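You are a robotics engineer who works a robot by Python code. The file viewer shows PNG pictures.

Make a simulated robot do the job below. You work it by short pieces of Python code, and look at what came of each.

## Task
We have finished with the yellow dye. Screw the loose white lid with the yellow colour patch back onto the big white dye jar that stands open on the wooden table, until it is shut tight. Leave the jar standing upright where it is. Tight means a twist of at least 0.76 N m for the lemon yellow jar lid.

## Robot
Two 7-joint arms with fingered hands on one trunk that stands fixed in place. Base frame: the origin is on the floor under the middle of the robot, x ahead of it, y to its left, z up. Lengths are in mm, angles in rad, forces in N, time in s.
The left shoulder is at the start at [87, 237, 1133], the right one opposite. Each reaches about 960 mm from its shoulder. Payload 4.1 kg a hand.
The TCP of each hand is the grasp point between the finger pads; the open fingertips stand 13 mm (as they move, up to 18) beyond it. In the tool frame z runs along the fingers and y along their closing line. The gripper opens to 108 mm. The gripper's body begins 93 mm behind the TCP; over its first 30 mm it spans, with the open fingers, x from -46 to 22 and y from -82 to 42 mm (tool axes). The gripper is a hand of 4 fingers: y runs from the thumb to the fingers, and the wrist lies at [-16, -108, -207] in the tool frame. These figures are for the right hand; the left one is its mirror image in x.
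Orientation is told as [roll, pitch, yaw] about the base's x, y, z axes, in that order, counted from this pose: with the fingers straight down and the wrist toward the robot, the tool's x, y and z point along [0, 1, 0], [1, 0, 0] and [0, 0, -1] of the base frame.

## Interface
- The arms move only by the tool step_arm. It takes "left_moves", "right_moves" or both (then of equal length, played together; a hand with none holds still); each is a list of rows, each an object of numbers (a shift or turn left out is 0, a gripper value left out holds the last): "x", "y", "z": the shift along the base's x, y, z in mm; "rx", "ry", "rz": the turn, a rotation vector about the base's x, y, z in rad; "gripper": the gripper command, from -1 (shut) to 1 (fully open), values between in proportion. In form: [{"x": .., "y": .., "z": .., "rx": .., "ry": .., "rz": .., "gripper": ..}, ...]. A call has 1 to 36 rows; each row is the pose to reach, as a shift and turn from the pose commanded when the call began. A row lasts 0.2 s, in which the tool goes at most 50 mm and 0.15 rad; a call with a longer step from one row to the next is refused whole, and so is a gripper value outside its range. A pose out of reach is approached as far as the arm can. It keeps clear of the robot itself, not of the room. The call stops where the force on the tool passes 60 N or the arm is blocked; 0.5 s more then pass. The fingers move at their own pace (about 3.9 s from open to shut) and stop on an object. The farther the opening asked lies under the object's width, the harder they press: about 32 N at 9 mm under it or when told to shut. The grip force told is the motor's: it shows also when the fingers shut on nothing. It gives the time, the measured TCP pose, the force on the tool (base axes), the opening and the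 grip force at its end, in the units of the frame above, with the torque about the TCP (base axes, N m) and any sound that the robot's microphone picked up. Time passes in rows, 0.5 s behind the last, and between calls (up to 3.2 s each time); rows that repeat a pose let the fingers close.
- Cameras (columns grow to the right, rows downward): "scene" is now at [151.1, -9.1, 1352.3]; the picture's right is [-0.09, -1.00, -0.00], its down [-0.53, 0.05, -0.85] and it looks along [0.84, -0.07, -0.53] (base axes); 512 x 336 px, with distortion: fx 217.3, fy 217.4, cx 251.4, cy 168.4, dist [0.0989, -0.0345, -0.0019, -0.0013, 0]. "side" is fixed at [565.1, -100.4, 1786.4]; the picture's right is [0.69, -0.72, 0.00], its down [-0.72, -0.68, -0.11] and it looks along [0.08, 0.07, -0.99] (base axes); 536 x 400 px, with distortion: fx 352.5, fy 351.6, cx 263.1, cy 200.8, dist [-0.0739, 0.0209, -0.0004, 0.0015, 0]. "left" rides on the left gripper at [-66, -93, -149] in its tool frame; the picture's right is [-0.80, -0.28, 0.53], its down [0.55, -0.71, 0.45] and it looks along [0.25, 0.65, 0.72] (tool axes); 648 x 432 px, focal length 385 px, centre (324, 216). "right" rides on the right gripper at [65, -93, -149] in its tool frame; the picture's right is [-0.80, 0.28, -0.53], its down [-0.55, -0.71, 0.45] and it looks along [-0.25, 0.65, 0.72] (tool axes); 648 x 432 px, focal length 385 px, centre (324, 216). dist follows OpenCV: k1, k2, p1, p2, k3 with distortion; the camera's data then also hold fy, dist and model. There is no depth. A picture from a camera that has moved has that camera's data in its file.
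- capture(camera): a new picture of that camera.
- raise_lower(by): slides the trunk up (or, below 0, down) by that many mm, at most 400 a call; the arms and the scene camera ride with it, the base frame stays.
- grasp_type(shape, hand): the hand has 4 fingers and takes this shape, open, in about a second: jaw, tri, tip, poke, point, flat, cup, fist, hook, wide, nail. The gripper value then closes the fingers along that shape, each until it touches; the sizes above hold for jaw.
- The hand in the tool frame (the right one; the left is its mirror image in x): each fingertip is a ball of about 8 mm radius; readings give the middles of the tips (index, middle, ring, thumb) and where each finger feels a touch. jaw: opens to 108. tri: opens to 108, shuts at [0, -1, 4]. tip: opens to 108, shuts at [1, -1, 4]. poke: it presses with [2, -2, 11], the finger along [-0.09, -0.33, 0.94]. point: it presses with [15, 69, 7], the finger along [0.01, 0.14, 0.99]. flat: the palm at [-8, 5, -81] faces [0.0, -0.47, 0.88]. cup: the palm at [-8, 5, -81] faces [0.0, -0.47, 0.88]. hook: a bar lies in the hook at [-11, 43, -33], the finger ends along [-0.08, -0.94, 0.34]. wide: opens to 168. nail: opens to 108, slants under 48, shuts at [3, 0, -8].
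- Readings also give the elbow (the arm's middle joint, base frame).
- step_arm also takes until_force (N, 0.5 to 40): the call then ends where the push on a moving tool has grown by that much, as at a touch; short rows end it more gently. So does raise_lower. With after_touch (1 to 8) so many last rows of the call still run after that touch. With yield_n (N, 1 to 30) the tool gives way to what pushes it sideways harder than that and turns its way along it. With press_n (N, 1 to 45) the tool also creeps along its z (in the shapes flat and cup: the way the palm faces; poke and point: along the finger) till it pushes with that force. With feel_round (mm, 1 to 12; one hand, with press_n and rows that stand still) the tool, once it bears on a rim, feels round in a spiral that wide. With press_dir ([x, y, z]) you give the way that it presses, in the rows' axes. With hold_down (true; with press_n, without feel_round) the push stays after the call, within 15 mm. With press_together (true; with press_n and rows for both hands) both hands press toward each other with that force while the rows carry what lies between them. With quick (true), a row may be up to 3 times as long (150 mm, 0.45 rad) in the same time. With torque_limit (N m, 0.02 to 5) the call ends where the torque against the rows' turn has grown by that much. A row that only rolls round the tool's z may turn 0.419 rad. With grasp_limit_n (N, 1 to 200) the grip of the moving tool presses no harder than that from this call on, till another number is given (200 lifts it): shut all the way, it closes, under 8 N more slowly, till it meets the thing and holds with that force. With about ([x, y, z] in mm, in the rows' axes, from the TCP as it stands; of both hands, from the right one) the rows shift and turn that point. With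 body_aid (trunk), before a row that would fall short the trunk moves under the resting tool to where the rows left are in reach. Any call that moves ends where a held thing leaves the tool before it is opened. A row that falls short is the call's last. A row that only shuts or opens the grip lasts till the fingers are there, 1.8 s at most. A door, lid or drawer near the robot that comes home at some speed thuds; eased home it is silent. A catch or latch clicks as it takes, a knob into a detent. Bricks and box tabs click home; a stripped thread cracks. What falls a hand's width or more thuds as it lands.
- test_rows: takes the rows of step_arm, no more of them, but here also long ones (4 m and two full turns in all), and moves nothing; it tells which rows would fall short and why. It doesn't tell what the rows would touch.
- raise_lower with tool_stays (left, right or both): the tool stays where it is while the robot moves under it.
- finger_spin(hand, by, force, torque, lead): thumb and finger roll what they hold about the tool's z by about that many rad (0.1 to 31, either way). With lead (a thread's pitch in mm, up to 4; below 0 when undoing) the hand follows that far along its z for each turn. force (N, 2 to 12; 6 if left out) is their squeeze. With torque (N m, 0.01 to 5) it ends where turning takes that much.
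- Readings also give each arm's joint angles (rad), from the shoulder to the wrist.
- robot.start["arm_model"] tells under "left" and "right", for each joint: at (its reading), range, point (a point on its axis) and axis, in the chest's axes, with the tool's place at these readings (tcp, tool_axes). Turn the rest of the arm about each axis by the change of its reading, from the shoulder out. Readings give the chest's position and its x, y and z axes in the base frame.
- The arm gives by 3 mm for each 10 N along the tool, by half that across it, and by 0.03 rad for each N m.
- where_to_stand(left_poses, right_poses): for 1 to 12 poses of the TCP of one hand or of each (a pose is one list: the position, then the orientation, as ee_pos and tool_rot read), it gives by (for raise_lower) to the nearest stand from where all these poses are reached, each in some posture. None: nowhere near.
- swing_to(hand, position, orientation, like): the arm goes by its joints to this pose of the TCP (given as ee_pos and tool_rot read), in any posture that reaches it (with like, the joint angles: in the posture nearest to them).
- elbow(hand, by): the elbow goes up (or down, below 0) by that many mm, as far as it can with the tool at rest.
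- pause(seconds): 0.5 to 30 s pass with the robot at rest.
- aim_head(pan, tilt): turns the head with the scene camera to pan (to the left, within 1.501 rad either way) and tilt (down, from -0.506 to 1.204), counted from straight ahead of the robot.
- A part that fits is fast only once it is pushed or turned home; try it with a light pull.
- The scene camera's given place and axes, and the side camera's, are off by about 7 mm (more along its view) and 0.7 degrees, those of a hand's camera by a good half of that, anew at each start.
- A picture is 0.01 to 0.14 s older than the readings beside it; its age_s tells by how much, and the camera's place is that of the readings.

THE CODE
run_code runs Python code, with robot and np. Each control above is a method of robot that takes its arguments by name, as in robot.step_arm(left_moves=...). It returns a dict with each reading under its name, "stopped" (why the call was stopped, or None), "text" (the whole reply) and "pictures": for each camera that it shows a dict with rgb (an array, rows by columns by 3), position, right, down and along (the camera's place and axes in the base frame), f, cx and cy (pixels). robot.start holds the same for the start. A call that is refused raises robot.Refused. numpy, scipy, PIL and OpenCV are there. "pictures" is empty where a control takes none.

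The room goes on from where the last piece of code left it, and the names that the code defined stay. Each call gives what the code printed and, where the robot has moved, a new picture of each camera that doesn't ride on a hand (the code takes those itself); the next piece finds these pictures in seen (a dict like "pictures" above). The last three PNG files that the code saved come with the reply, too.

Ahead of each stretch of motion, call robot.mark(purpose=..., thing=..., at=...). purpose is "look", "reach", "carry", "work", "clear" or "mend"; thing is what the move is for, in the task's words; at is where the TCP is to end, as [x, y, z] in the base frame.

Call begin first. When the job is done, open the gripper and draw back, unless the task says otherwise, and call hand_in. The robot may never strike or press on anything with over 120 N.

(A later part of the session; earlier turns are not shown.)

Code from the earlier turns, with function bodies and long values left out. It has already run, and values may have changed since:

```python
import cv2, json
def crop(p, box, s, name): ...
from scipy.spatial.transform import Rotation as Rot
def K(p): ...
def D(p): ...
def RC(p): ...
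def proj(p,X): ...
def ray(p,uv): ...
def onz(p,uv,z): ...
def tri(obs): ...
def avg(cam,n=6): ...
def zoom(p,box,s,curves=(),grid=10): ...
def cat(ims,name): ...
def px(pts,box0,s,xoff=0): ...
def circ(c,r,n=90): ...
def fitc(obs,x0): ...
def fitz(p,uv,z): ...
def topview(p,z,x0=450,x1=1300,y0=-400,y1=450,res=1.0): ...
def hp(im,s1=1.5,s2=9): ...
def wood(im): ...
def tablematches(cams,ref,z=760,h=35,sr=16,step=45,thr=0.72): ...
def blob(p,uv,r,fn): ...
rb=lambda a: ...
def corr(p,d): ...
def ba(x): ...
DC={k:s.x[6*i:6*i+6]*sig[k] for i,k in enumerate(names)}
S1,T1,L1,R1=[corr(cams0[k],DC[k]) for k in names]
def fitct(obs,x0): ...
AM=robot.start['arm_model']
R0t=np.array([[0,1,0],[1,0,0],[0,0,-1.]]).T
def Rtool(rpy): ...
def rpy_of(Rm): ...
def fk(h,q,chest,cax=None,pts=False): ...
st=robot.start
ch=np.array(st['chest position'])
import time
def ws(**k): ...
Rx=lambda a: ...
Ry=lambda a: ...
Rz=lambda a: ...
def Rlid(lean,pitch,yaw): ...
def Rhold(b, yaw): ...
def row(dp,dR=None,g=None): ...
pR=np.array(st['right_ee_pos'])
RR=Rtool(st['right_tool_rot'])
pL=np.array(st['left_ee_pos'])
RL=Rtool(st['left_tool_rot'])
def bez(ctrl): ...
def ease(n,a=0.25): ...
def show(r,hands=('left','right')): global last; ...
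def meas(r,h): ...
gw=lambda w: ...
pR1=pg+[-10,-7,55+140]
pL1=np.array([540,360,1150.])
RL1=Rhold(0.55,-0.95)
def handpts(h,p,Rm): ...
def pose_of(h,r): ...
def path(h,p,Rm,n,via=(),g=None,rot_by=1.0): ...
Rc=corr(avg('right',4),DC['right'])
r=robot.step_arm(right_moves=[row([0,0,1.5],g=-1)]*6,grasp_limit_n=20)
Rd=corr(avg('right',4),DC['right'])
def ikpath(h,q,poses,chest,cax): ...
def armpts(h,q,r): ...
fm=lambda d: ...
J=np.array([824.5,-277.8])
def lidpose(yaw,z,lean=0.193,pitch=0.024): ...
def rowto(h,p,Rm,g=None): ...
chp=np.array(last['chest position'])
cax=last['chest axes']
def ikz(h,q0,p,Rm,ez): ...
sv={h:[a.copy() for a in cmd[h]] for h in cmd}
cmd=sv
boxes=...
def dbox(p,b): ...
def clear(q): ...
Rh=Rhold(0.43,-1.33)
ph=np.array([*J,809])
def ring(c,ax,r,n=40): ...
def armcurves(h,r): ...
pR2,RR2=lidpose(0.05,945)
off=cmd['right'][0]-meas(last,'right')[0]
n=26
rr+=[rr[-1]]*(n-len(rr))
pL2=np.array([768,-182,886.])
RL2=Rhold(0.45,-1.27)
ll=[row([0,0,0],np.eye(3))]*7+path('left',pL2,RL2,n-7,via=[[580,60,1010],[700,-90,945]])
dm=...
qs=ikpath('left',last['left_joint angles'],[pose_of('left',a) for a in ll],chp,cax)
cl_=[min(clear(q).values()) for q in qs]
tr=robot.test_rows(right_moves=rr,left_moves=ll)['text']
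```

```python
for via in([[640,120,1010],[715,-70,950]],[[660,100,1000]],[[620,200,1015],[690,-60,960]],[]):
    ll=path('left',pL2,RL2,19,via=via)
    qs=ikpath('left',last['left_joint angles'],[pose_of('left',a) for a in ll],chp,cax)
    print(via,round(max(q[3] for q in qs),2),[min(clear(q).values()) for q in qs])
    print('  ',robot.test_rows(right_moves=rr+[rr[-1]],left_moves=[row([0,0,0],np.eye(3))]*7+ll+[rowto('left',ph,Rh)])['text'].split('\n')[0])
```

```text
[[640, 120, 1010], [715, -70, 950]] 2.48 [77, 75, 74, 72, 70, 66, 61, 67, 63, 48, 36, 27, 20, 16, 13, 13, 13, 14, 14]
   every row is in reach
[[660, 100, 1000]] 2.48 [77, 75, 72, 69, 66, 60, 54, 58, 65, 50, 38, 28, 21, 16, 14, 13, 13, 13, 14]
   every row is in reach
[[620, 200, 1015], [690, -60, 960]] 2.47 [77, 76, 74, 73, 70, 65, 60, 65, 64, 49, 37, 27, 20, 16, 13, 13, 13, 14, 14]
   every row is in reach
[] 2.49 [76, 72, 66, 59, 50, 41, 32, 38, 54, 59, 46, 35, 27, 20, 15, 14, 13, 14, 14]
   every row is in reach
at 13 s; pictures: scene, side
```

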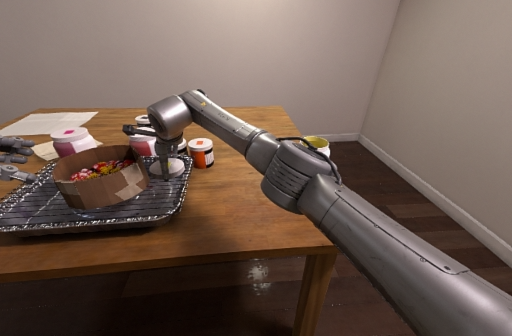

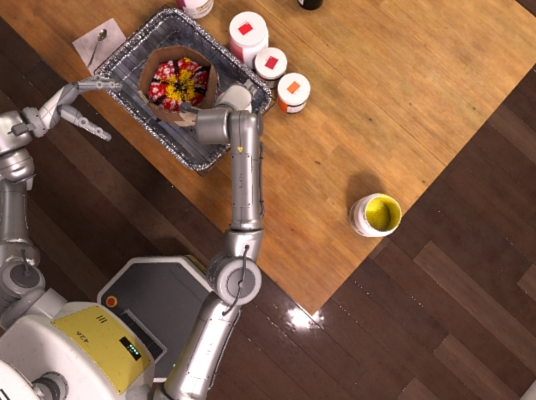

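```python
pL2=np.array([768,-172,898.]); RL2=Rhold(0.5,-1.25)
ll=[row([0,0,0],np.eye(3))]*7+path('left',pL2,RL2,n-7,via=[[640,120,1015],[715,-70,960]])
dm=[int(np.linalg.norm(handpts('right',*pose_of('right',a))[:,None]-handpts('left',*pose_of('left',b))[None],axis=2).min()) for a,b in zip(rr,ll)]
qs=ikpath('left',last['left_joint angles'],[pose_of('left',a) for a in ll],chp,cax)
cl_=[min(clear(q).values()) for q in qs]
tr=robot.test_rows(right_moves=rr,left_moves=ll)['text']; print(min(dm),min(cl_),tr)
assert min(dm)>70 and min(cl_)>8 and tr.startswith('every row')
robot.mark(purpose='carry',thing='white lid with the yellow colour patch',at=[float(a) for a in pR2])
r=robot.grasp_type(shape='wide',hand='left')
r=robot.step_arm(right_moves=rr,left_moves=ll); show(r)
cmd['right']=[pR2,RR2];cmd['left']=[pL2,RL2]; print(pR2,pL2,clear(r['left_joint angles']),fm(armpts('left',r['left_joint angles'],r)))
Re=corr(avg('right',5),DC['right']); Le=corr(avg('left',5),DC['left'])
jar=[(circ([*J,888],47),'red'),(circ([*J,856],55),'green'),(circ([*J,764],55),'green')]
zoom(Re,(0,0,648,432),2,jar,grid=50).save('a.png'); zoom(Le,(0,0,648,432),2,jar,grid=50).save('b.png')
```

```text
131 17 every row is in reach
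left fingertips at the last pose, as now bent (base frame): [[827.0, -159.0, 905.0], [825.0, -150.0, 888.0], [821.0, -139.0, 874.0], [708.0, -189.0, 891.0]]
right fingertips at the last pose, as now bent (base frame): [[878.0, -258.0, 947.0], [882.0, -276.0, 944.0], [880.0, -294.0, 945.0], [767.0, -280.0, 943.0]]
t: 17.0
left_ee_pos: [612.4, 180.2, 1001.6]
left_tool_rot: [-1.037, -0.001, 0.527]
left_ft_force: [0.5, -0.2, -0.5]
left_ft_torque: [0.0, -0.01, -0.01]
left_grip_width: 167.7
left_finger_force: 0.1
left_shape: wide
left_fingertips: [[-9.1, 91.2, -18.1], [10.5, 92.5, -18.6], [28.1, 91.9, -23.3], [10.7, -89.9, -16.2]]
left_joint angles: [0.742, 0.829, -0.222, 2.433, 0.689, -1.562, 1.969]
left_elbow: [332.8, 480.3, 831.7]
right_ee_pos: [802.3, -126.1, 952.8]
right_tool_rot: [0.196, -0.024, 0.092]
right_ft_force: [-0.1, 0.1, -0.2]
right_ft_torque: [0.02, -0.01, -0.01]
right_grip_width: 75.3
right_finger_force: 0.0
right_shape: wide
right_fingertips: [[8.1, 42.4, 4.5], [-9.7, 38.8, 3.7], [-27.3, 43.5, 0.0], [-4.3, -48.3, 2.5]]
right_joint angles: [1.415, 0.723, -0.668, 1.063, -2.012, 1.365, -2.655]
right_elbow: [445.4, -374.7, 1013.7]
left joints allow a turn about the tool's z of: [1.396, -1.047]
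right joints allow a turn about the tool's z of: [1.396, -0.175]
chest position: [3.6, 0.9, 984.9]
chest axes: [[1.0, 0.0001, -0.0044], [-0.0001, 1.0, -0.0011], [0.0044, 0.0011, 1.0]]
heard: thud
stopped in row 15 (right hand): the held thing left the tool; the commanded pose is now the measured one
[ 824.02900395 -270.53841113  949.47744234] [ 768. -172.  898.] {'table': 106, 'tray': 148, 'collar': 66} {'elbow': [333, 484, 830], 'j5': [371, 412, 903], 'fore_end': [388, 246, 1054], 'wrist': [420, 286, 1094], 'tcp': [608, 180, 1003]}
at 19 s; pictures: scene, side, a.png, b.png
```

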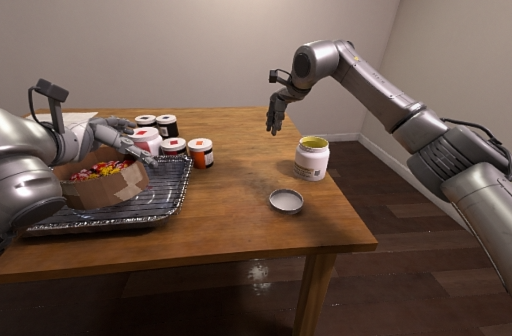

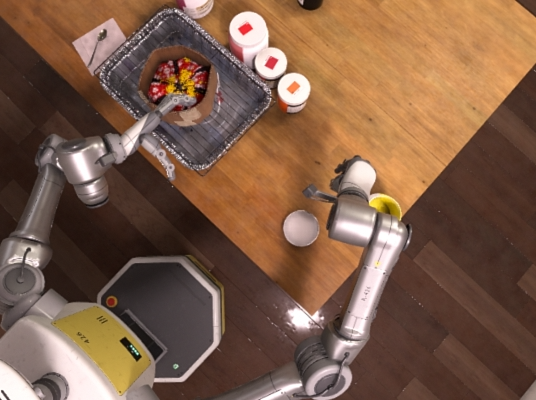

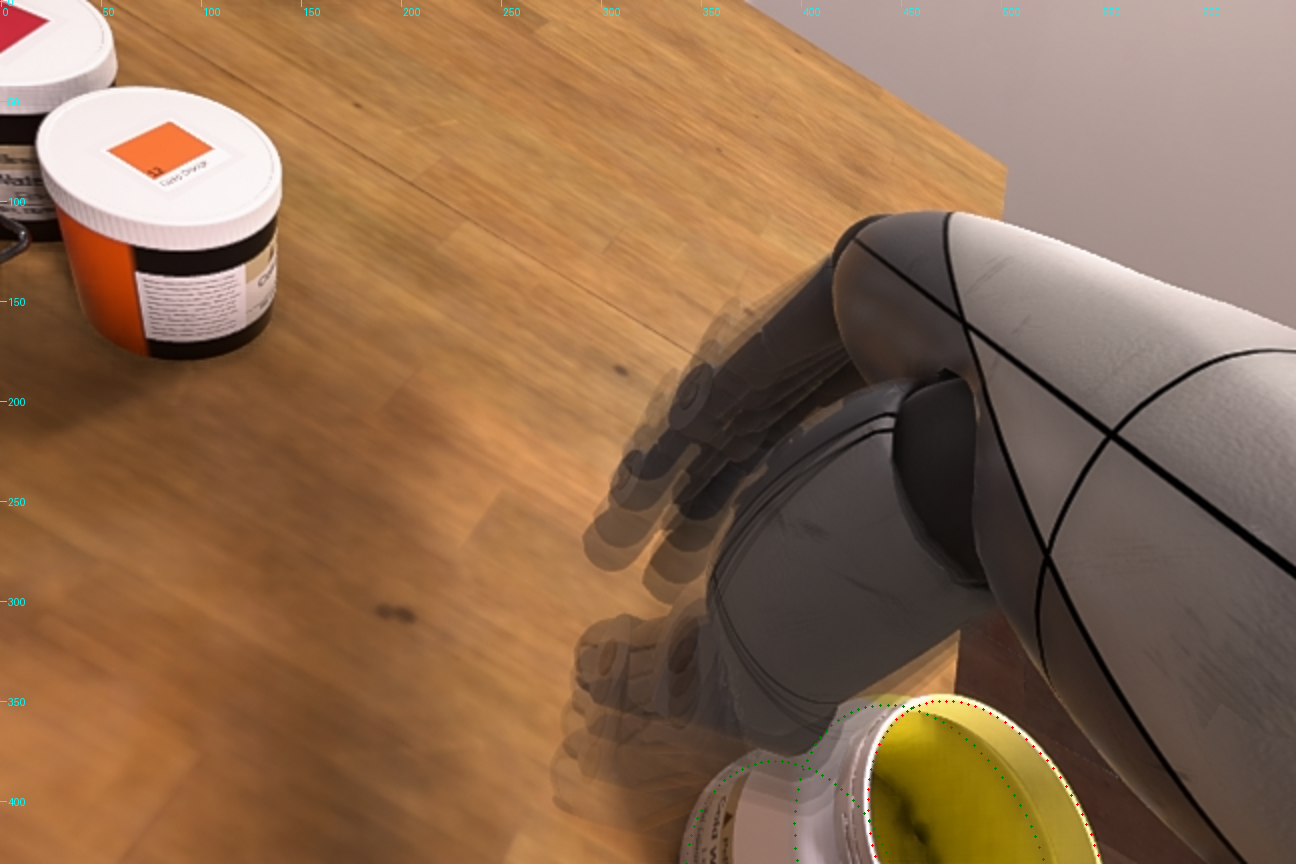

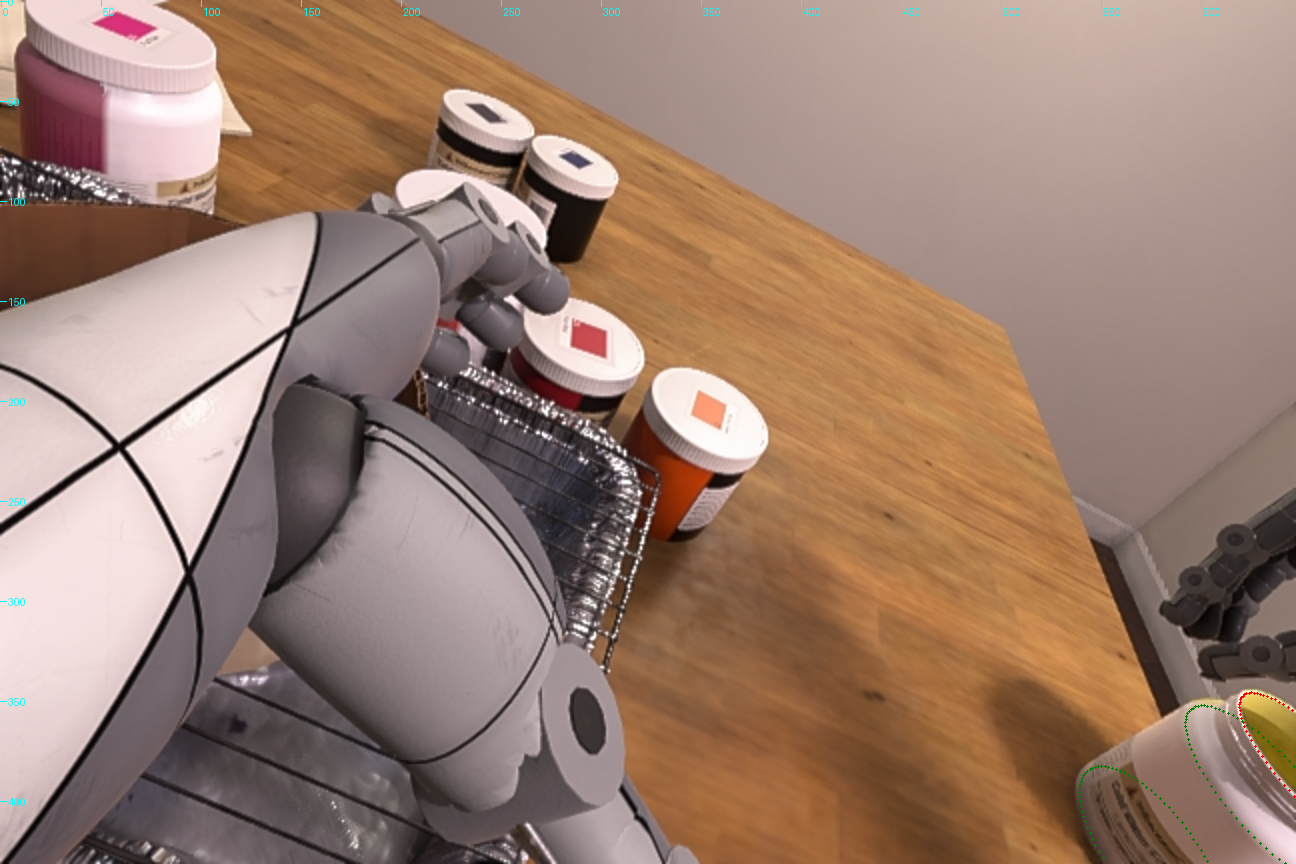

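```python
cmd['right']=meas(last,'right');cmd['left']=meas(last,'left')
# finger geometry from the earlier side picture of the left hand (jaw, 108 mm)
pq,Rq=np.array([539.2,360.2,1010.8]),Rtool([-1.019,0,0.623])
def ontool(cam,uv,p,Rm,x):
    d=ray(cam,uv)@Rm; o=(cam['position']-p)@Rm; return o+d*((x-o[0])/d[:,0])[:,None]
print('index',np.round(ontool(T1,px([(1195,105),(1277,97),(1328,98),(1358,102)],(0,60),4,880),pq,Rq,-17),1))
print('thumb',np.round(ontool(T1,px([(1125,200),(1213,246),(1275,286),(1312,308)],(0,60),4,880),pq,Rq,-3),1))
print('view dir in tool',ray(T1,px([(1275,286)],(0,60),4,880))@Rq)
S2=corr(avg('scene'),DC['scene']);T2=corr(avg('side'),DC['side'])
cat([zoom(S2,(258,180,314,225),11),zoom(T2,(275,203,327,255),11)],'a.png')
cat([zoom(Rc,(210,160,400,432),4),zoom(Rd,(210,160,400,432),4)],'b.png')
```

```text
index [[-17.   31.4 -78.4]
 [-17.   49.5 -38.7]
 [-17.   57.7 -12.4]
 [-17.   60.8   3.8]]
thumb [[  -3.   -26.9 -102.2]
 [  -3.   -39.9  -54.7]
 [  -3.   -53.7  -19.1]
 [  -3.   -61.     2.5]]
view dir in tool [[0.97398978 0.21760852 0.06316989]]
at 19 s; pictures: a.png, b.png
```

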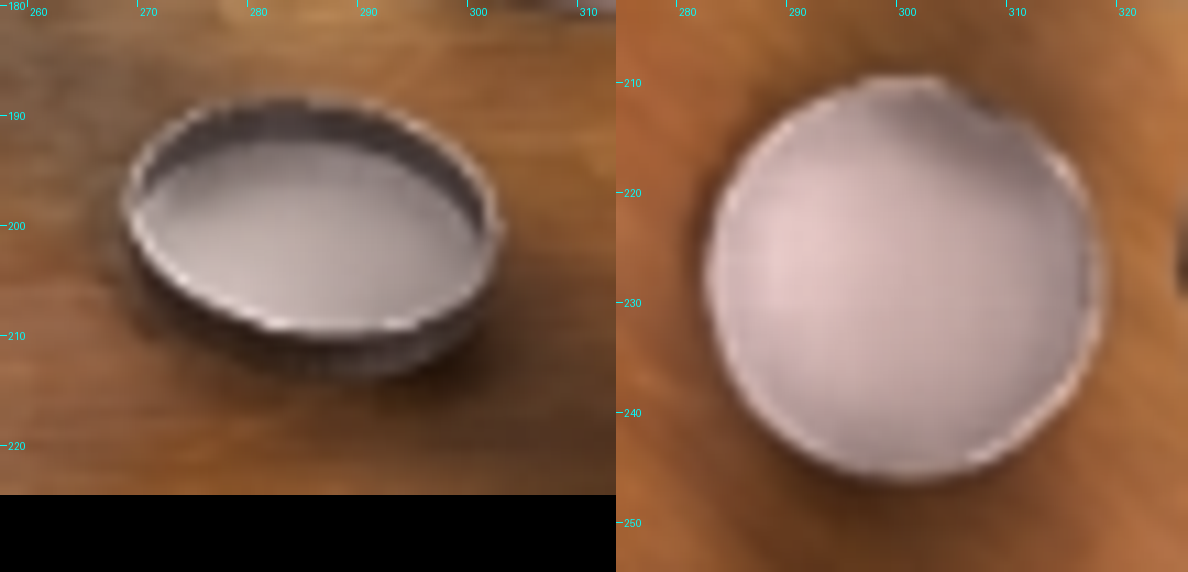

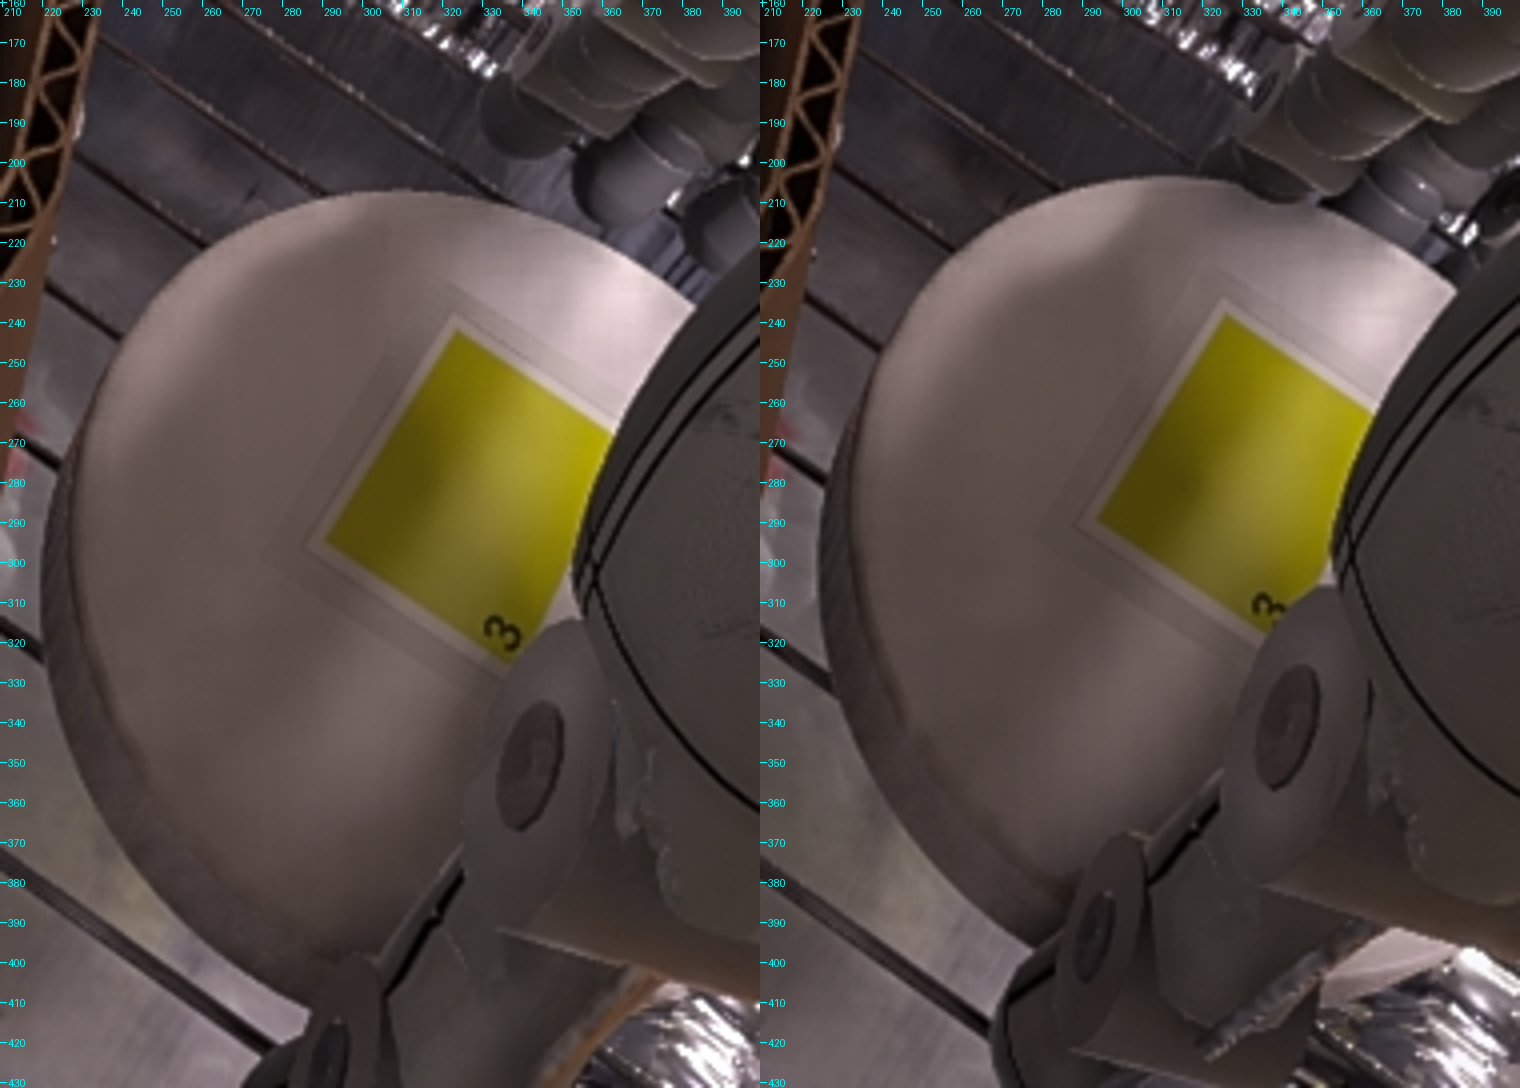

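```python
uS=px([(290,93),(200,108),(145,150),(123,205),(160,265),(230,315),(330,337),(430,325),(485,285),(502,228),(465,155),(390,108)],(258,180),11)
uT=px([(905,74),(820,92),(750,145),(712,215),(705,290),(735,385),(810,455),(910,481),(1010,452),(1078,380),(1103,280),(1080,180)],(275,203),11,616)
print(fitc([(S2,uS),(T2,uT)],[660,-170,777,51]),fitz(S2,uS,777),fitz(T2,uT,777))
U=fitz(T2,uT,777)[0][:2]*.5+fitz(S2,uS,777)[0][:2]*.5
chp=np.array(last['chest position'])+[3,0,-2];cax=last['chest axes']
MM={h:(np.array(AM[h]['axis'])/np.linalg.norm(AM[h]['axis'],axis=1)[:,None],np.array(AM[h]['point']),np.array(AM[h]['at']),np.array(AM[h]['tcp']),np.array(AM[h]['tool_axes']).T,np.array(AM[h]['range'])) for h in AM}
def fkj(h,q):
    A,Pt,at,tc,ta,_=MM[h]; Rm=np.array(cax).T; t=chp.copy(); pp=[];aa=[]
    for i in range(7):
        pp.append(Rm@Pt[i]+t);aa.append(Rm@A[i]);Ri=cv2.Rodrigues(A[i]*(q[i]-at[i]))[0];t=Rm@(Pt[i]-Ri@Pt[i])+t;Rm=Rm@Ri
    return Rm@tc+t,Rm@ta,np.array(pp),np.array(aa)
def ikp(h,q,poses):
    q=np.array(q,float);rg=MM[h][5];out=[];err=0
    for pt,Rt in poses:
        for it in range(10):
            p,Rm,pp,aa=fkj(h,q);e=np.r_[(pt-p)/300,cv2.Rodrigues(Rt@Rm.T)[0].ravel()]
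            if np.linalg.norm(e)<2e-3:break
            Jm=np.r_[np.cross(aa,p-pp).T/300,aa.T]
            q=np.clip(q+Jm.T@np.linalg.solve(Jm@Jm.T+1e-3*np.eye(6),e),rg[:,0],rg[:,1])
        err=max(err,np.linalg.norm(e));out.append(q.copy())
    out=np.array(out); return out,err,np.minimum(out-rg[:,0],rg[:,1]-out).min()
def lin(a,b,n=10):
    rv=Rot.from_matrix(b[1]@a[1].T).as_rotvec(); return [(a[0]+(b[0]-a[0])*s,Rot.from_rotvec(rv*s).as_matrix()@a[1]) for s in np.arange(1,n+1)/n]
boxes['jar']=([768,-334,760],[881,-222,890])
def spheres(h,q):
    p,Rm,pp,aa=fkj(h,q); fe=pp[4]+aa[4]*((pp[5]-pp[4])@aa[4]); sx=1 if h=='right' else -1
    return [(pp[3],70),(pp[5],52),(fe,46)]+[(pp[4]*(1-t)+fe*t,44-8*t) for t in np.linspace(0,1,6)]+[(p+Rm@[65*sx,-93,-149],25),(p+Rm@[-14*sx,-40,-125],40)]
def clr(h,qs): return int(min(dbox(c,b)-r_ for q in qs for c,r_ in spheres(h,q) for b in boxes.values()))
def pickL(yaw,z):
    Rm=Rz(yaw)@R0t; return np.array([*U,z])-Rm@[0,50,0],Rm
for yaw in(-0.2,-0.5,-0.8,-1.1,-1.4):
    qs,e,m=ikp('left',last['left_joint angles'],lin(cmd['left'],pickL(yaw,850))+lin(pickL(yaw,850),pickL(yaw,774),3))
    print(yaw,round(e,3),round(m,2),clr('left',qs),np.round(qs[-1],2),np.round(fkj('left',qs[-1])[2][3]))
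```

```text
(array([ 665.15527841, -154.76762556,  777.34731193,   52.44678222]), np.float64(0.6397787075730443)) (array([ 665.5, -155.3,   52.4]), np.float64(0.7)) (array([ 665.4, -154.4,   52.5]), np.float64(0.37))
-0.2 0.0 0.1 55 [ 1.32  0.28 -1.19  1.76  0.7  -1.62  1.43] [467. 223. 909.]
-0.5 0.0 0.11 53 [ 1.28  0.36 -1.14  1.8   0.76 -1.44  1.11] [464. 260. 901.]
-0.8 0.0 0.11 54 [ 1.25  0.42 -1.08  1.78  0.9  -1.28  0.75] [461. 285. 899.]
-1.1 0.0 0.12 57 [ 1.25  0.45 -1.03  1.7   1.14 -1.17  0.32] [462. 295. 905.]
-1.4 0.0 0.13 60 [ 1.28  0.42 -0.97  1.53  1.4  -1.17 -0.14] [465. 283. 915.]
at 19 s; pictures: none, as the robot has not moved
```

```python
import itertools
def frame(z,roll):
    z=z/np.linalg.norm(z); y=np.array([1.,0,0]);y-=z*(y@z);y/=np.linalg.norm(y); y=Rot.from_rotvec(z*roll).apply(y); return np.c_[np.cross(y,z),y,z]
GR=R0t.T@Rlid(0.1,0.12,0)   # right tool relative to the lid frame
def hand_over(C,az,e,rl,rr_):
    n=np.array([np.sin(az)*np.cos(e),-np.cos(az)*np.cos(e),np.sin(e)]); A=frame(n,rl); B=frame(-n,rr_)@GR
    return (C-A@[0,50,5],A),(C-B@[-8,0,-5],B),n
yawP=-0.8
qL=ikp('left',last['left_joint angles'],lin(cmd['left'],pickL(yawP,850)))[0][-1]
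def jarpose(yaw,z): Rm=Rlid(0.1,0.12,yaw); return np.array([*J,z])-Rm@[-8,0,-5],Rm
res=[];t=time.time()
for C,az,e in itertools.product([(700,-70,980),(720,-90,1040)],(-0.1,0.2),(0.2,0.5,0.8)):
    C=np.array(C,float); print(C,az,e)
    s1=[];s2=[]
    for ro in(-1.0,-0.5,0,0.5,1.0):
        L,Rr,nn=hand_over(C,az,e,ro,ro)
        qs,er,m=ikp('left',qL,lin(pickL(yawP,850),L)); s1.append(f"{ro}:{'X' if er>.01 else round(m,2)}/{clr('left',qs[::3])}")
        qs,er,m=ikp('right',last['right_joint angles'],lin(cmd['right'],(Rr[0]+80*nn,Rr[1]))+[Rr]+lin(Rr,jarpose(-0.1,940),8)); s2.append(f"{ro}:{'X' if er>.01 else round(m,2)}/{clr('right',qs[::2])}")
    print('   L',*s1,'  R',*s2)
print(time.time()-t)
```

```text
[700. -70. 980.] -0.1 0.2
   L -1.0:0.63/40 -0.5:0.52/35 0:0.52/36 0.5:0.6/-32 1.0:0.47/-37   R -1.0:X/-32 -0.5:0.01/-8 0:0.36/67 0.5:0.36/111 1.0:0.36/119
[700. -70. 980.] -0.1 0.5
   L -1.0:0.65/39 -0.5:0.53/35 0:0.47/-17 0.5:0.39/-18 1.0:0.26/-52   R -1.0:X/-21 -0.5:0.17/44 0:0.35/114 0.5:0.36/123 1.0:0.36/123
[700. -70. 980.] -0.1 0.8
   L -1.0:0.67/23 -0.5:0.55/-16 0:0.4/-7 0.5:0.09/-52 1.0:0.58/-52   R -1.0:X/29 -0.5:0.24/100 0:0.35/123 0.5:0.36/123 1.0:0.16/123
[700. -70. 980.] 0.2 0.2
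   L -1.0:0.26/22 -0.5:0.42/28 0:0.37/36 0.5:0.37/13 1.0:0.55/-19   R -1.0:X/-21 -0.5:X/-21 0:0.35/41 0.5:0.35/93 1.0:0.36/111
[700. -70. 980.] 0.2 0.5
   L -1.0:0.29/32 -0.5:0.4/35 0:0.18/33 0.5:0.26/-1 1.0:0.54/-51   R -1.0:X/1 -0.5:X/33 0:0.35/94 0.5:0.35/123 1.0:0.29/123
[700. -70. 980.] 0.2 0.8
   L -1.0:0.38/32 -0.5:0.27/24 0:0.06/1 0.5:0.3/-32 1.0:0.41/-52   R -1.0:X/25 -0.5:0.1/82 0:0.35/123 0.5:0.36/123 1.0:0.13/123
[ 720.  -90. 1040.] -0.1 0.2
   L -1.0:0.62/59 -0.5:0.61/22 0:0.59/27 0.5:0.63/15 1.0:0.46/-17   R -1.0:X/-6 -0.5:0.1/15 0:0.36/100 0.5:0.36/123 1.0:0.36/123
[ 720.  -90. 1040.] -0.1 0.5
   L -1.0:0.65/35 -0.5:0.6/29 0:0.41/30 0.5:0.43/4 1.0:0.2/-34   R -1.0:X/18 -0.5:0.18/76 0:0.35/123 0.5:0.36/123 1.0:0.31/123
[ 720.  -90. 1040.] -0.1 0.8
   L -1.0:0.67/29 -0.5:0.5/27 0:0.27/15 0.5:0.07/-8 1.0:0.57/-26   R -1.0:X/40 -0.5:0.19/110 0:0.35/123 0.5:0.36/123 1.0:0.14/123
[ 720.  -90. 1040.] 0.2 0.2
   L -1.0:0.23/40 -0.5:0.51/21 0:0.37/28 0.5:0.31/28 1.0:0.58/0   R -1.0:X/-20 -0.5:X/12 0:0.35/70 0.5:0.35/112 1.0:0.36/123
[ 720.  -90. 1040.] 0.2 0.5
   L -1.0:0.22/20 -0.5:0.4/25 0:0.14/29 0.5:0.15/27 1.0:0.46/-17   R -1.0:X/29 -0.5:0.0/57 0:0.35/110 0.5:0.35/123 1.0:0.23/123
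[ 720.  -90. 1040.] 0.2 0.8
   L -1.0:0.26/30 -0.5:0.24/29 0:X/28 0.5:0.13/23 1.0:0.34/-25   R -1.0:X/58 -0.5:0.06/103 0:0.35/123 0.5:0.36/123 1.0:0.11/123
1.2152438163757324
at 19 s; pictures: none, as the robot has not moved
```

```python
C=np.array([710,-110,990.]); HL,HR,nn=hand_over(C,-0.08,0.55,-1.05,0.0)
preR=[HR[0]+100*nn,HR[1]]; hov=list(pickL(yawP,825))
gj=lambda w:2*w/108-1
n=17
rr=path('right',*preR,13,g=gw(132)); rr+=[rr[-1]]*(n-13)
ll=path('left',*hov,n,via=[[625,-70,975]],g=gj(34))
qa,e1,m1=ikp('left',last['left_joint angles'],[pose_of('left',a) for a in ll]); qb,e2,m2=ikp('right',last['right_joint angles'],[pose_of('right',a) for a in rr])
def allsph(h,q):
    p,Rm,_,_=fkj(h,q); sx=1 if h=='right' else -1
    return spheres(h,q)+[(p+Rm@np.array(x)*1,r_) for x,r_ in[([-10*sx,65,-15],35),([-7*sx,-65,-10],20),([-12*sx,25,-80],40)]]
def gap(qa,qb): return [int(min(np.linalg.norm(a-b)-ra-rb_ for a,ra in allsph('left',x) for b,rb_ in allsph('right',y))) for x,y in zip(qa,qb)]
gp=gap(qa,qb); tr=robot.test_rows(right_moves=rr,left_moves=ll)['text']; print(e1,m1,e2,m2,clr('left',qa),clr('right',qb),gp,tr)
assert min(gp)>25 and clr('left',qa)>20 and tr.startswith('every row')
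robot.mark(purpose='mend',thing='white lid with the yellow colour patch',at=[float(a) for a in pickL(yawP,775)[0]])
r=robot.grasp_type(shape='tri',hand='left'); print(r['left_fingertips'])
r=robot.step_arm(right_moves=rr,left_moves=ll); show(r)
cmd['right']=preR;cmd['left']=hov; print(hov[0],preR[0])
Lf=corr(avg('left',4),DC['left']);p,Rm=meas(r,'left'); tips=p+np.array(r['left_fingertips'])@Rm.T; print(tips,np.linalg.norm(tips[:,:2]-U,axis=1))
zoom(Lf,(0,0,648,432),2,[(circ([*U,777],51.5),'red'),(circ([*U,760],51.5),'blue'),(tips,'lime')],grid=50).save('a.png')
```

```text
0.0013826830528027086 0.08851433226904915 0.0010586547224183658 0.34632057143167216 69 149 [274, 275, 277, 267, 236, 205, 175, 148, 124, 109, 100, 82, 73, 74, 80, 82, 82] every row is in reach
left fingertips at the last pose, as now bent (base frame): [[688.0, -192.0, 843.0], [702.0, -179.0, 843.0], [715.0, -167.0, 847.0], [575.0, -49.0, 840.0]]
right fingertips at the last pose, as now bent (base frame): [[710.0, -178.0, 1052.0], [711.0, -188.0, 1035.0], [715.0, -200.0, 1021.0], [688.0, -181.0, 1042.0]]
[[-9.0, 61.6, 3.7], [10.1, 66.0, 3.2], [27.7, -7.3, -53.9], [8.0, -62.5, 2.2]]
t: 24.5
left_ee_pos: [630.9, -119.8, 824.7]
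left_tool_rot: [0.004, -0.001, -0.798]
left_ft_force: [0.1, 0.6, -0.7]
left_ft_torque: [-0.02, 0.02, 0.01]
left_grip_width: 32.7
left_finger_force: 0.1
left_shape: tri
left_fingertips: [[-9.3, 24.1, 4.1], [8.8, 25.1, 3.7], [26.8, -7.4, -60.2], [2.1, -24.2, 3.3]]
left_joint angles: [1.318, 0.438, -1.025, 1.803, 0.976, -1.337, 0.752]
left_elbow: [467.3, 282.3, 935.4]
right_ee_pos: [704.4, -185.4, 1044.6]
right_tool_rot: [1.125, -0.093, -0.157]
right_ft_force: [0.3, 0.5, 0.7]
right_ft_torque: [0.02, 0.02, 0.0]
right_grip_width: 131.0
right_finger_force: 0.1
right_shape: wide
right_fingertips: [[7.6, 73.8, -2.9], [-10.1, 73.7, -3.2], [-27.7, 73.6, -7.3], [-9.0, -72.2, -5.6]]
right_joint angles: [0.894, 0.946, -0.171, 1.59, -1.703, 1.0, -2.131]
right_elbow: [345.6, -503.5, 897.2]
left joints allow a turn about the tool's z of: [1.92, -2.094]
right joints allow a turn about the tool's z of: [2.793, -0.524]
chest position: [3.7, -1.2, 984.7]
chest axes: [[1.0, 0.0, -0.0047], [0.0, 1.0, 0.0014], [0.0047, -0.0014, 1.0]]
[ 630.61466453 -118.98219546  825.        ] [ 703.96836081 -187.05345581 1047.32469201]
[[ 641.08141    -143.53882024  820.58693496]
 [ 654.73686918 -131.61932653  821.06033133]
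 [ 644.70686868  -95.9168208   884.99928796]
 [ 615.52027502 -101.00080545  821.38422803]] [26.86579547 25.58193429 62.47717269 73.43509509]
at 24 s; pictures: scene, side, a.png
```

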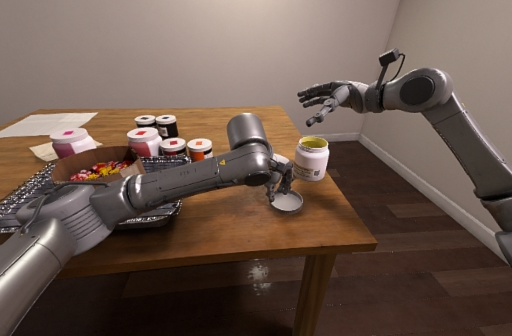

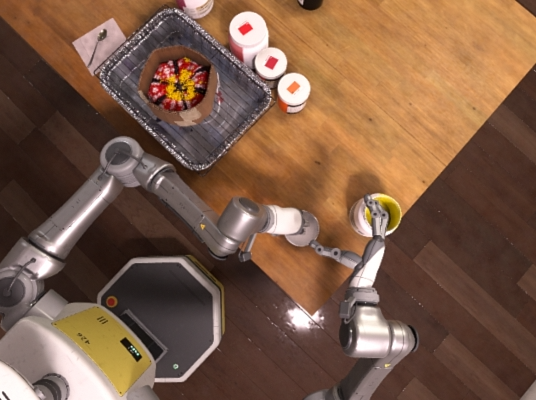

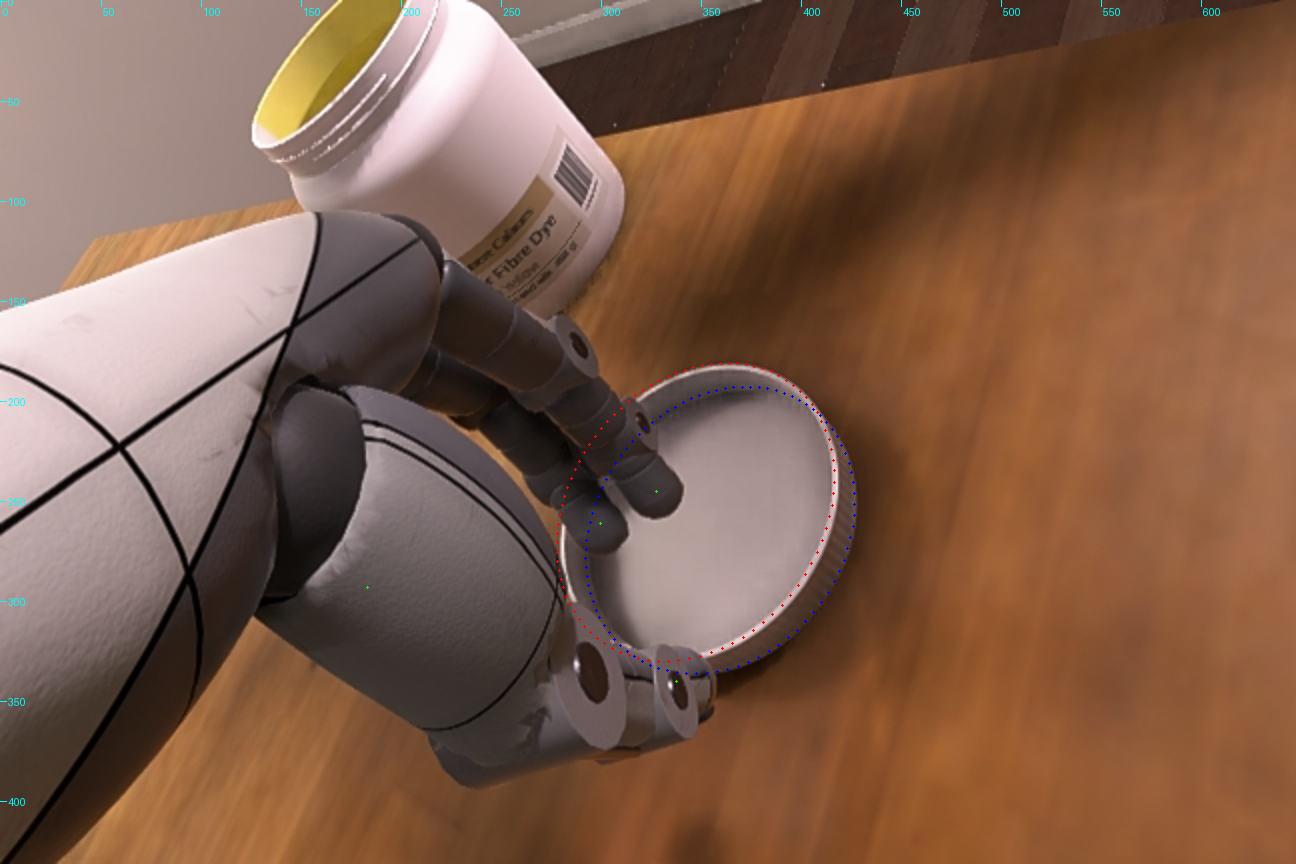

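```python
ll=[row([0,0,-z],g=gj(24)) for z in(8,20,32,42,46,48,50,51.5,53,54)]
r=robot.step_arm(left_moves=ll,until_force=3); show(r,['left']); cmd['left']=meas(r,'left')
Lg=corr(avg('left',3),DC['left']);p,Rm=meas(r,'left'); tips=p+np.array(r['left_fingertips'])@Rm.T; print(tips)
zoom(Lg,(160,100,480,400),3,[(circ([*U,777],51.5),'red'),(circ([*U,760],51.5),'blue'),(tips,'lime')],grid=50).save('a.png')
```

```text
t: 27.6
left_ee_pos: [631.2, -120.2, 776.0]
left_tool_rot: [0.002, -0.001, -0.798]
left_ft_force: [0.8, -0.2, 1.0]
left_ft_torque: [-0.04, -0.04, 0.01]
left_grip_width: 23.6
left_finger_force: 0.0
left_shape: tri
left_fingertips: [[-10.0, 18.6, 4.4], [10.1, 19.5, 4.4], [26.8, -7.4, -60.2], [0.5, -19.8, 2.9]]
left_touch: [[-9.7, 19.9, 12.6], -, -, -]
left_joint angles: [1.243, 0.421, -1.072, 1.792, 0.894, -1.285, 0.747]
left_elbow: [457.4, 285.6, 903.0]
left joints allow a turn about the tool's z of: [1.92, -2.443]
chest position: [3.6, -1.4, 984.7]
chest axes: [[1.0, 0.0, -0.0046], [0.0, 1.0, 0.0015], [0.0046, -0.0015, 1.0]]
stopped in row 9 (left hand): the force on the tool changed by as much as was asked; the commanded pose now lies on the row's line, as far along as the tool got
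[[ 637.03518612 -140.4952797   771.59861102]
 [ 652.05427598 -127.10702923  771.63971097]
 [ 645.0932223   -96.23269099  836.24604944]
 [ 617.74099076 -105.67293151  773.08120725]]
at 28 s; pictures: scene, side, a.png
```

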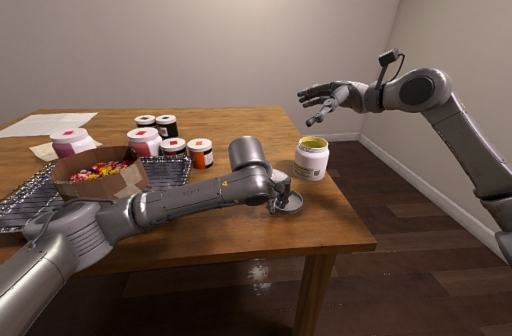

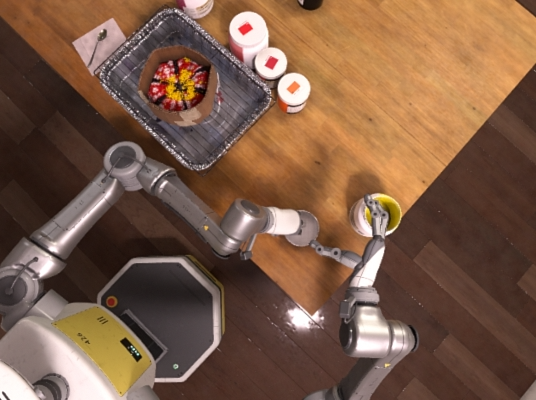

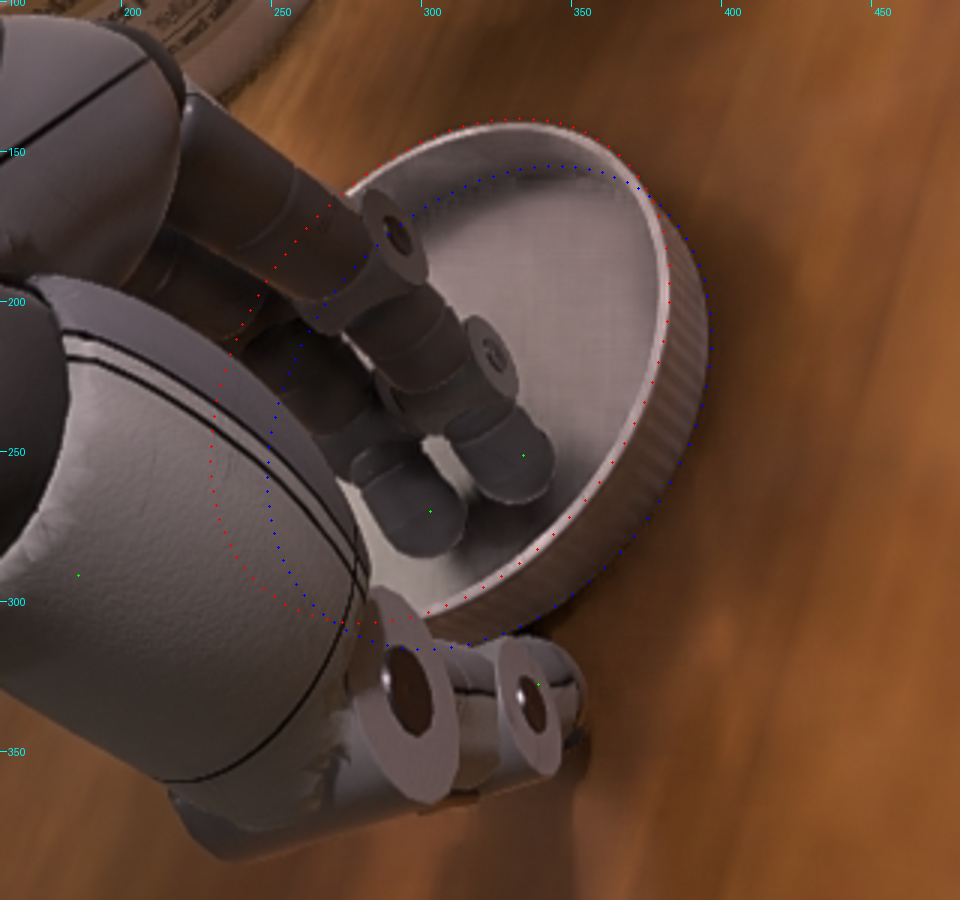

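```python
p0,R_=cmd['left']; Rn=Rz(yawP)@Ry(-0.12)@R0t; piv=np.array([0,8,4.]); pn=p0+R_@piv-Rn@piv+[0,0,0.3]
ll=path('left',pn,Rn,3,g=-1); ll+=[ll[-1]]*4
r=robot.step_arm(left_moves=ll,grasp_limit_n=22); show(r,['left']); cmd['left']=[pn,Rn]
Lh=corr(robot.capture(camera='left')['pictures']['left'],DC['left']); ph0,Rh0=meas(r,'left')
lidL_c=Rh0.T@(np.array([*U,768.5])-ph0); lidL_n=Rh0.T@np.array([0,0,-1.])
ims=[zoom(Lh,(160,100,480,400),2,[(circ([*U,777],51.5),'red'),(circ([*U,760],51.5),'blue')],grid=50)]
if r['left_finger_force']>10:
    r=robot.step_arm(left_moves=[row([0,0,z]) for z in(6,15,25,30)]); show(r,['left']); cmd['left'][0]=pn+[0,0,30]
    Li=corr(robot.capture(camera='left')['pictures']['left'],DC['left']); p,Rm=meas(r,'left'); c=p+Rm@lidL_c;n_=Rm@lidL_n
    ims.append(zoom(Li,(160,100,480,400),2,[(ring(c-8.5*n_,n_,51.5,90),'red'),(ring(c+8.5*n_,n_,51.5,90),'blue')],grid=50))
cat(ims,'a.png')
```

```text
t: 29.4
left_ee_pos: [629.6, -120.1, 775.9]
left_tool_rot: [-0.003, -0.118, -0.806]
left_ft_force: [-0.2, 0.8, 1.6]
left_mean force: [0.03, 0.05, 0.59]
left_ft_torque: [0.0, -0.01, 0.0]
left_grip_width: 0.0
left_finger_force: 21.9
left_shape: tri
left_fingertips: [[-3.0, 3.3, 3.9], [7.4, 2.0, 1.7], [27.3, -7.0, -64.7], [-1.9, -9.2, 2.7]]
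left_touch: [[-3.3, -0.3, 4.3], [5.4, 1.0, 1.4], -, [0.0, -4.4, 2.3]]
left_joint angles: [1.173, 0.449, -1.065, 1.862, 0.768, -1.21, 0.775]
left_elbow: [452.7, 304.3, 880.4]
left joints allow a turn about the tool's z of: [2.269, -2.269]
chest position: [3.6, -1.3, 984.7]
chest axes: [[1.0, 0.0, -0.0046], [0.0, 1.0, 0.0014], [0.0046, -0.0014, 1.0]]
t: 30.7
left_ee_pos: [631.0, -119.2, 804.2]
left_tool_rot: [-0.001, -0.118, -0.806]
left_ft_force: [0.6, 0.0, 0.1]
left_ft_torque: [0.06, 0.04, -0.02]
left_grip_width: 0.0
left_finger_force: 22.2
left_shape: tri
left_fingertips: [[-10.2, 2.1, 4.3], [8.5, 4.1, 2.8], [27.6, -4.2, -71.2], [-1.9, -9.2, 2.7]]
left_touch: [[-11.3, -2.3, 4.4], [9.8, -0.7, 2.7], -, [-0.8, -4.2, 4.6]]
left_joint angles: [1.216, 0.457, -1.033, 1.871, 0.82, -1.244, 0.773]
left_elbow: [455.8, 303.9, 896.5]
left joints allow a turn about the tool's z of: [2.269, -2.269]
chest position: [3.7, -1.3, 984.7]
chest axes: [[1.0, 0.0, -0.0047], [0.0, 1.0, 0.0014], [0.0047, -0.0014, 1.0]]
at 31 s; pictures: scene, side, a.png
```

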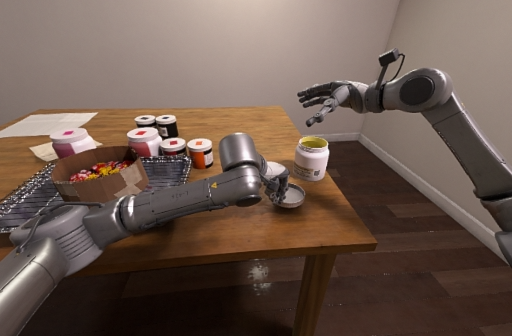

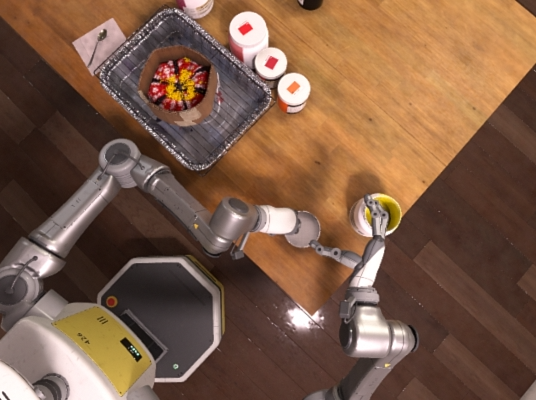

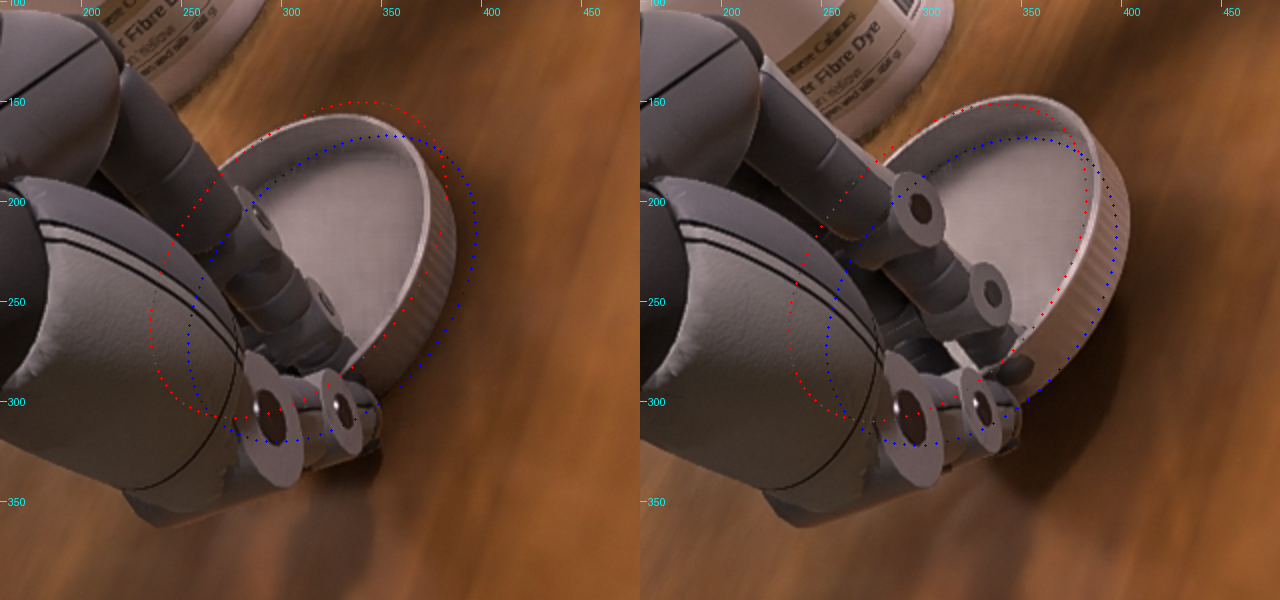

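```python
fr=[robot.capture(camera='left') for _ in range(5)]; print([f['taken'] for f in fr])
ims=[zoom(corr(f['pictures']['left'],DC['left']),(200,120,440,360),2,[(ring(c-8.5*n_,n_,51.5,90),'red'),(ring(c+8.5*n_,n_,51.5,90),'blue')],grid=50) for f in fr[::2]]
cat(ims,'a.png')
```

```text
['', '', '', '', '']
at 31 s; pictures: a.png
```

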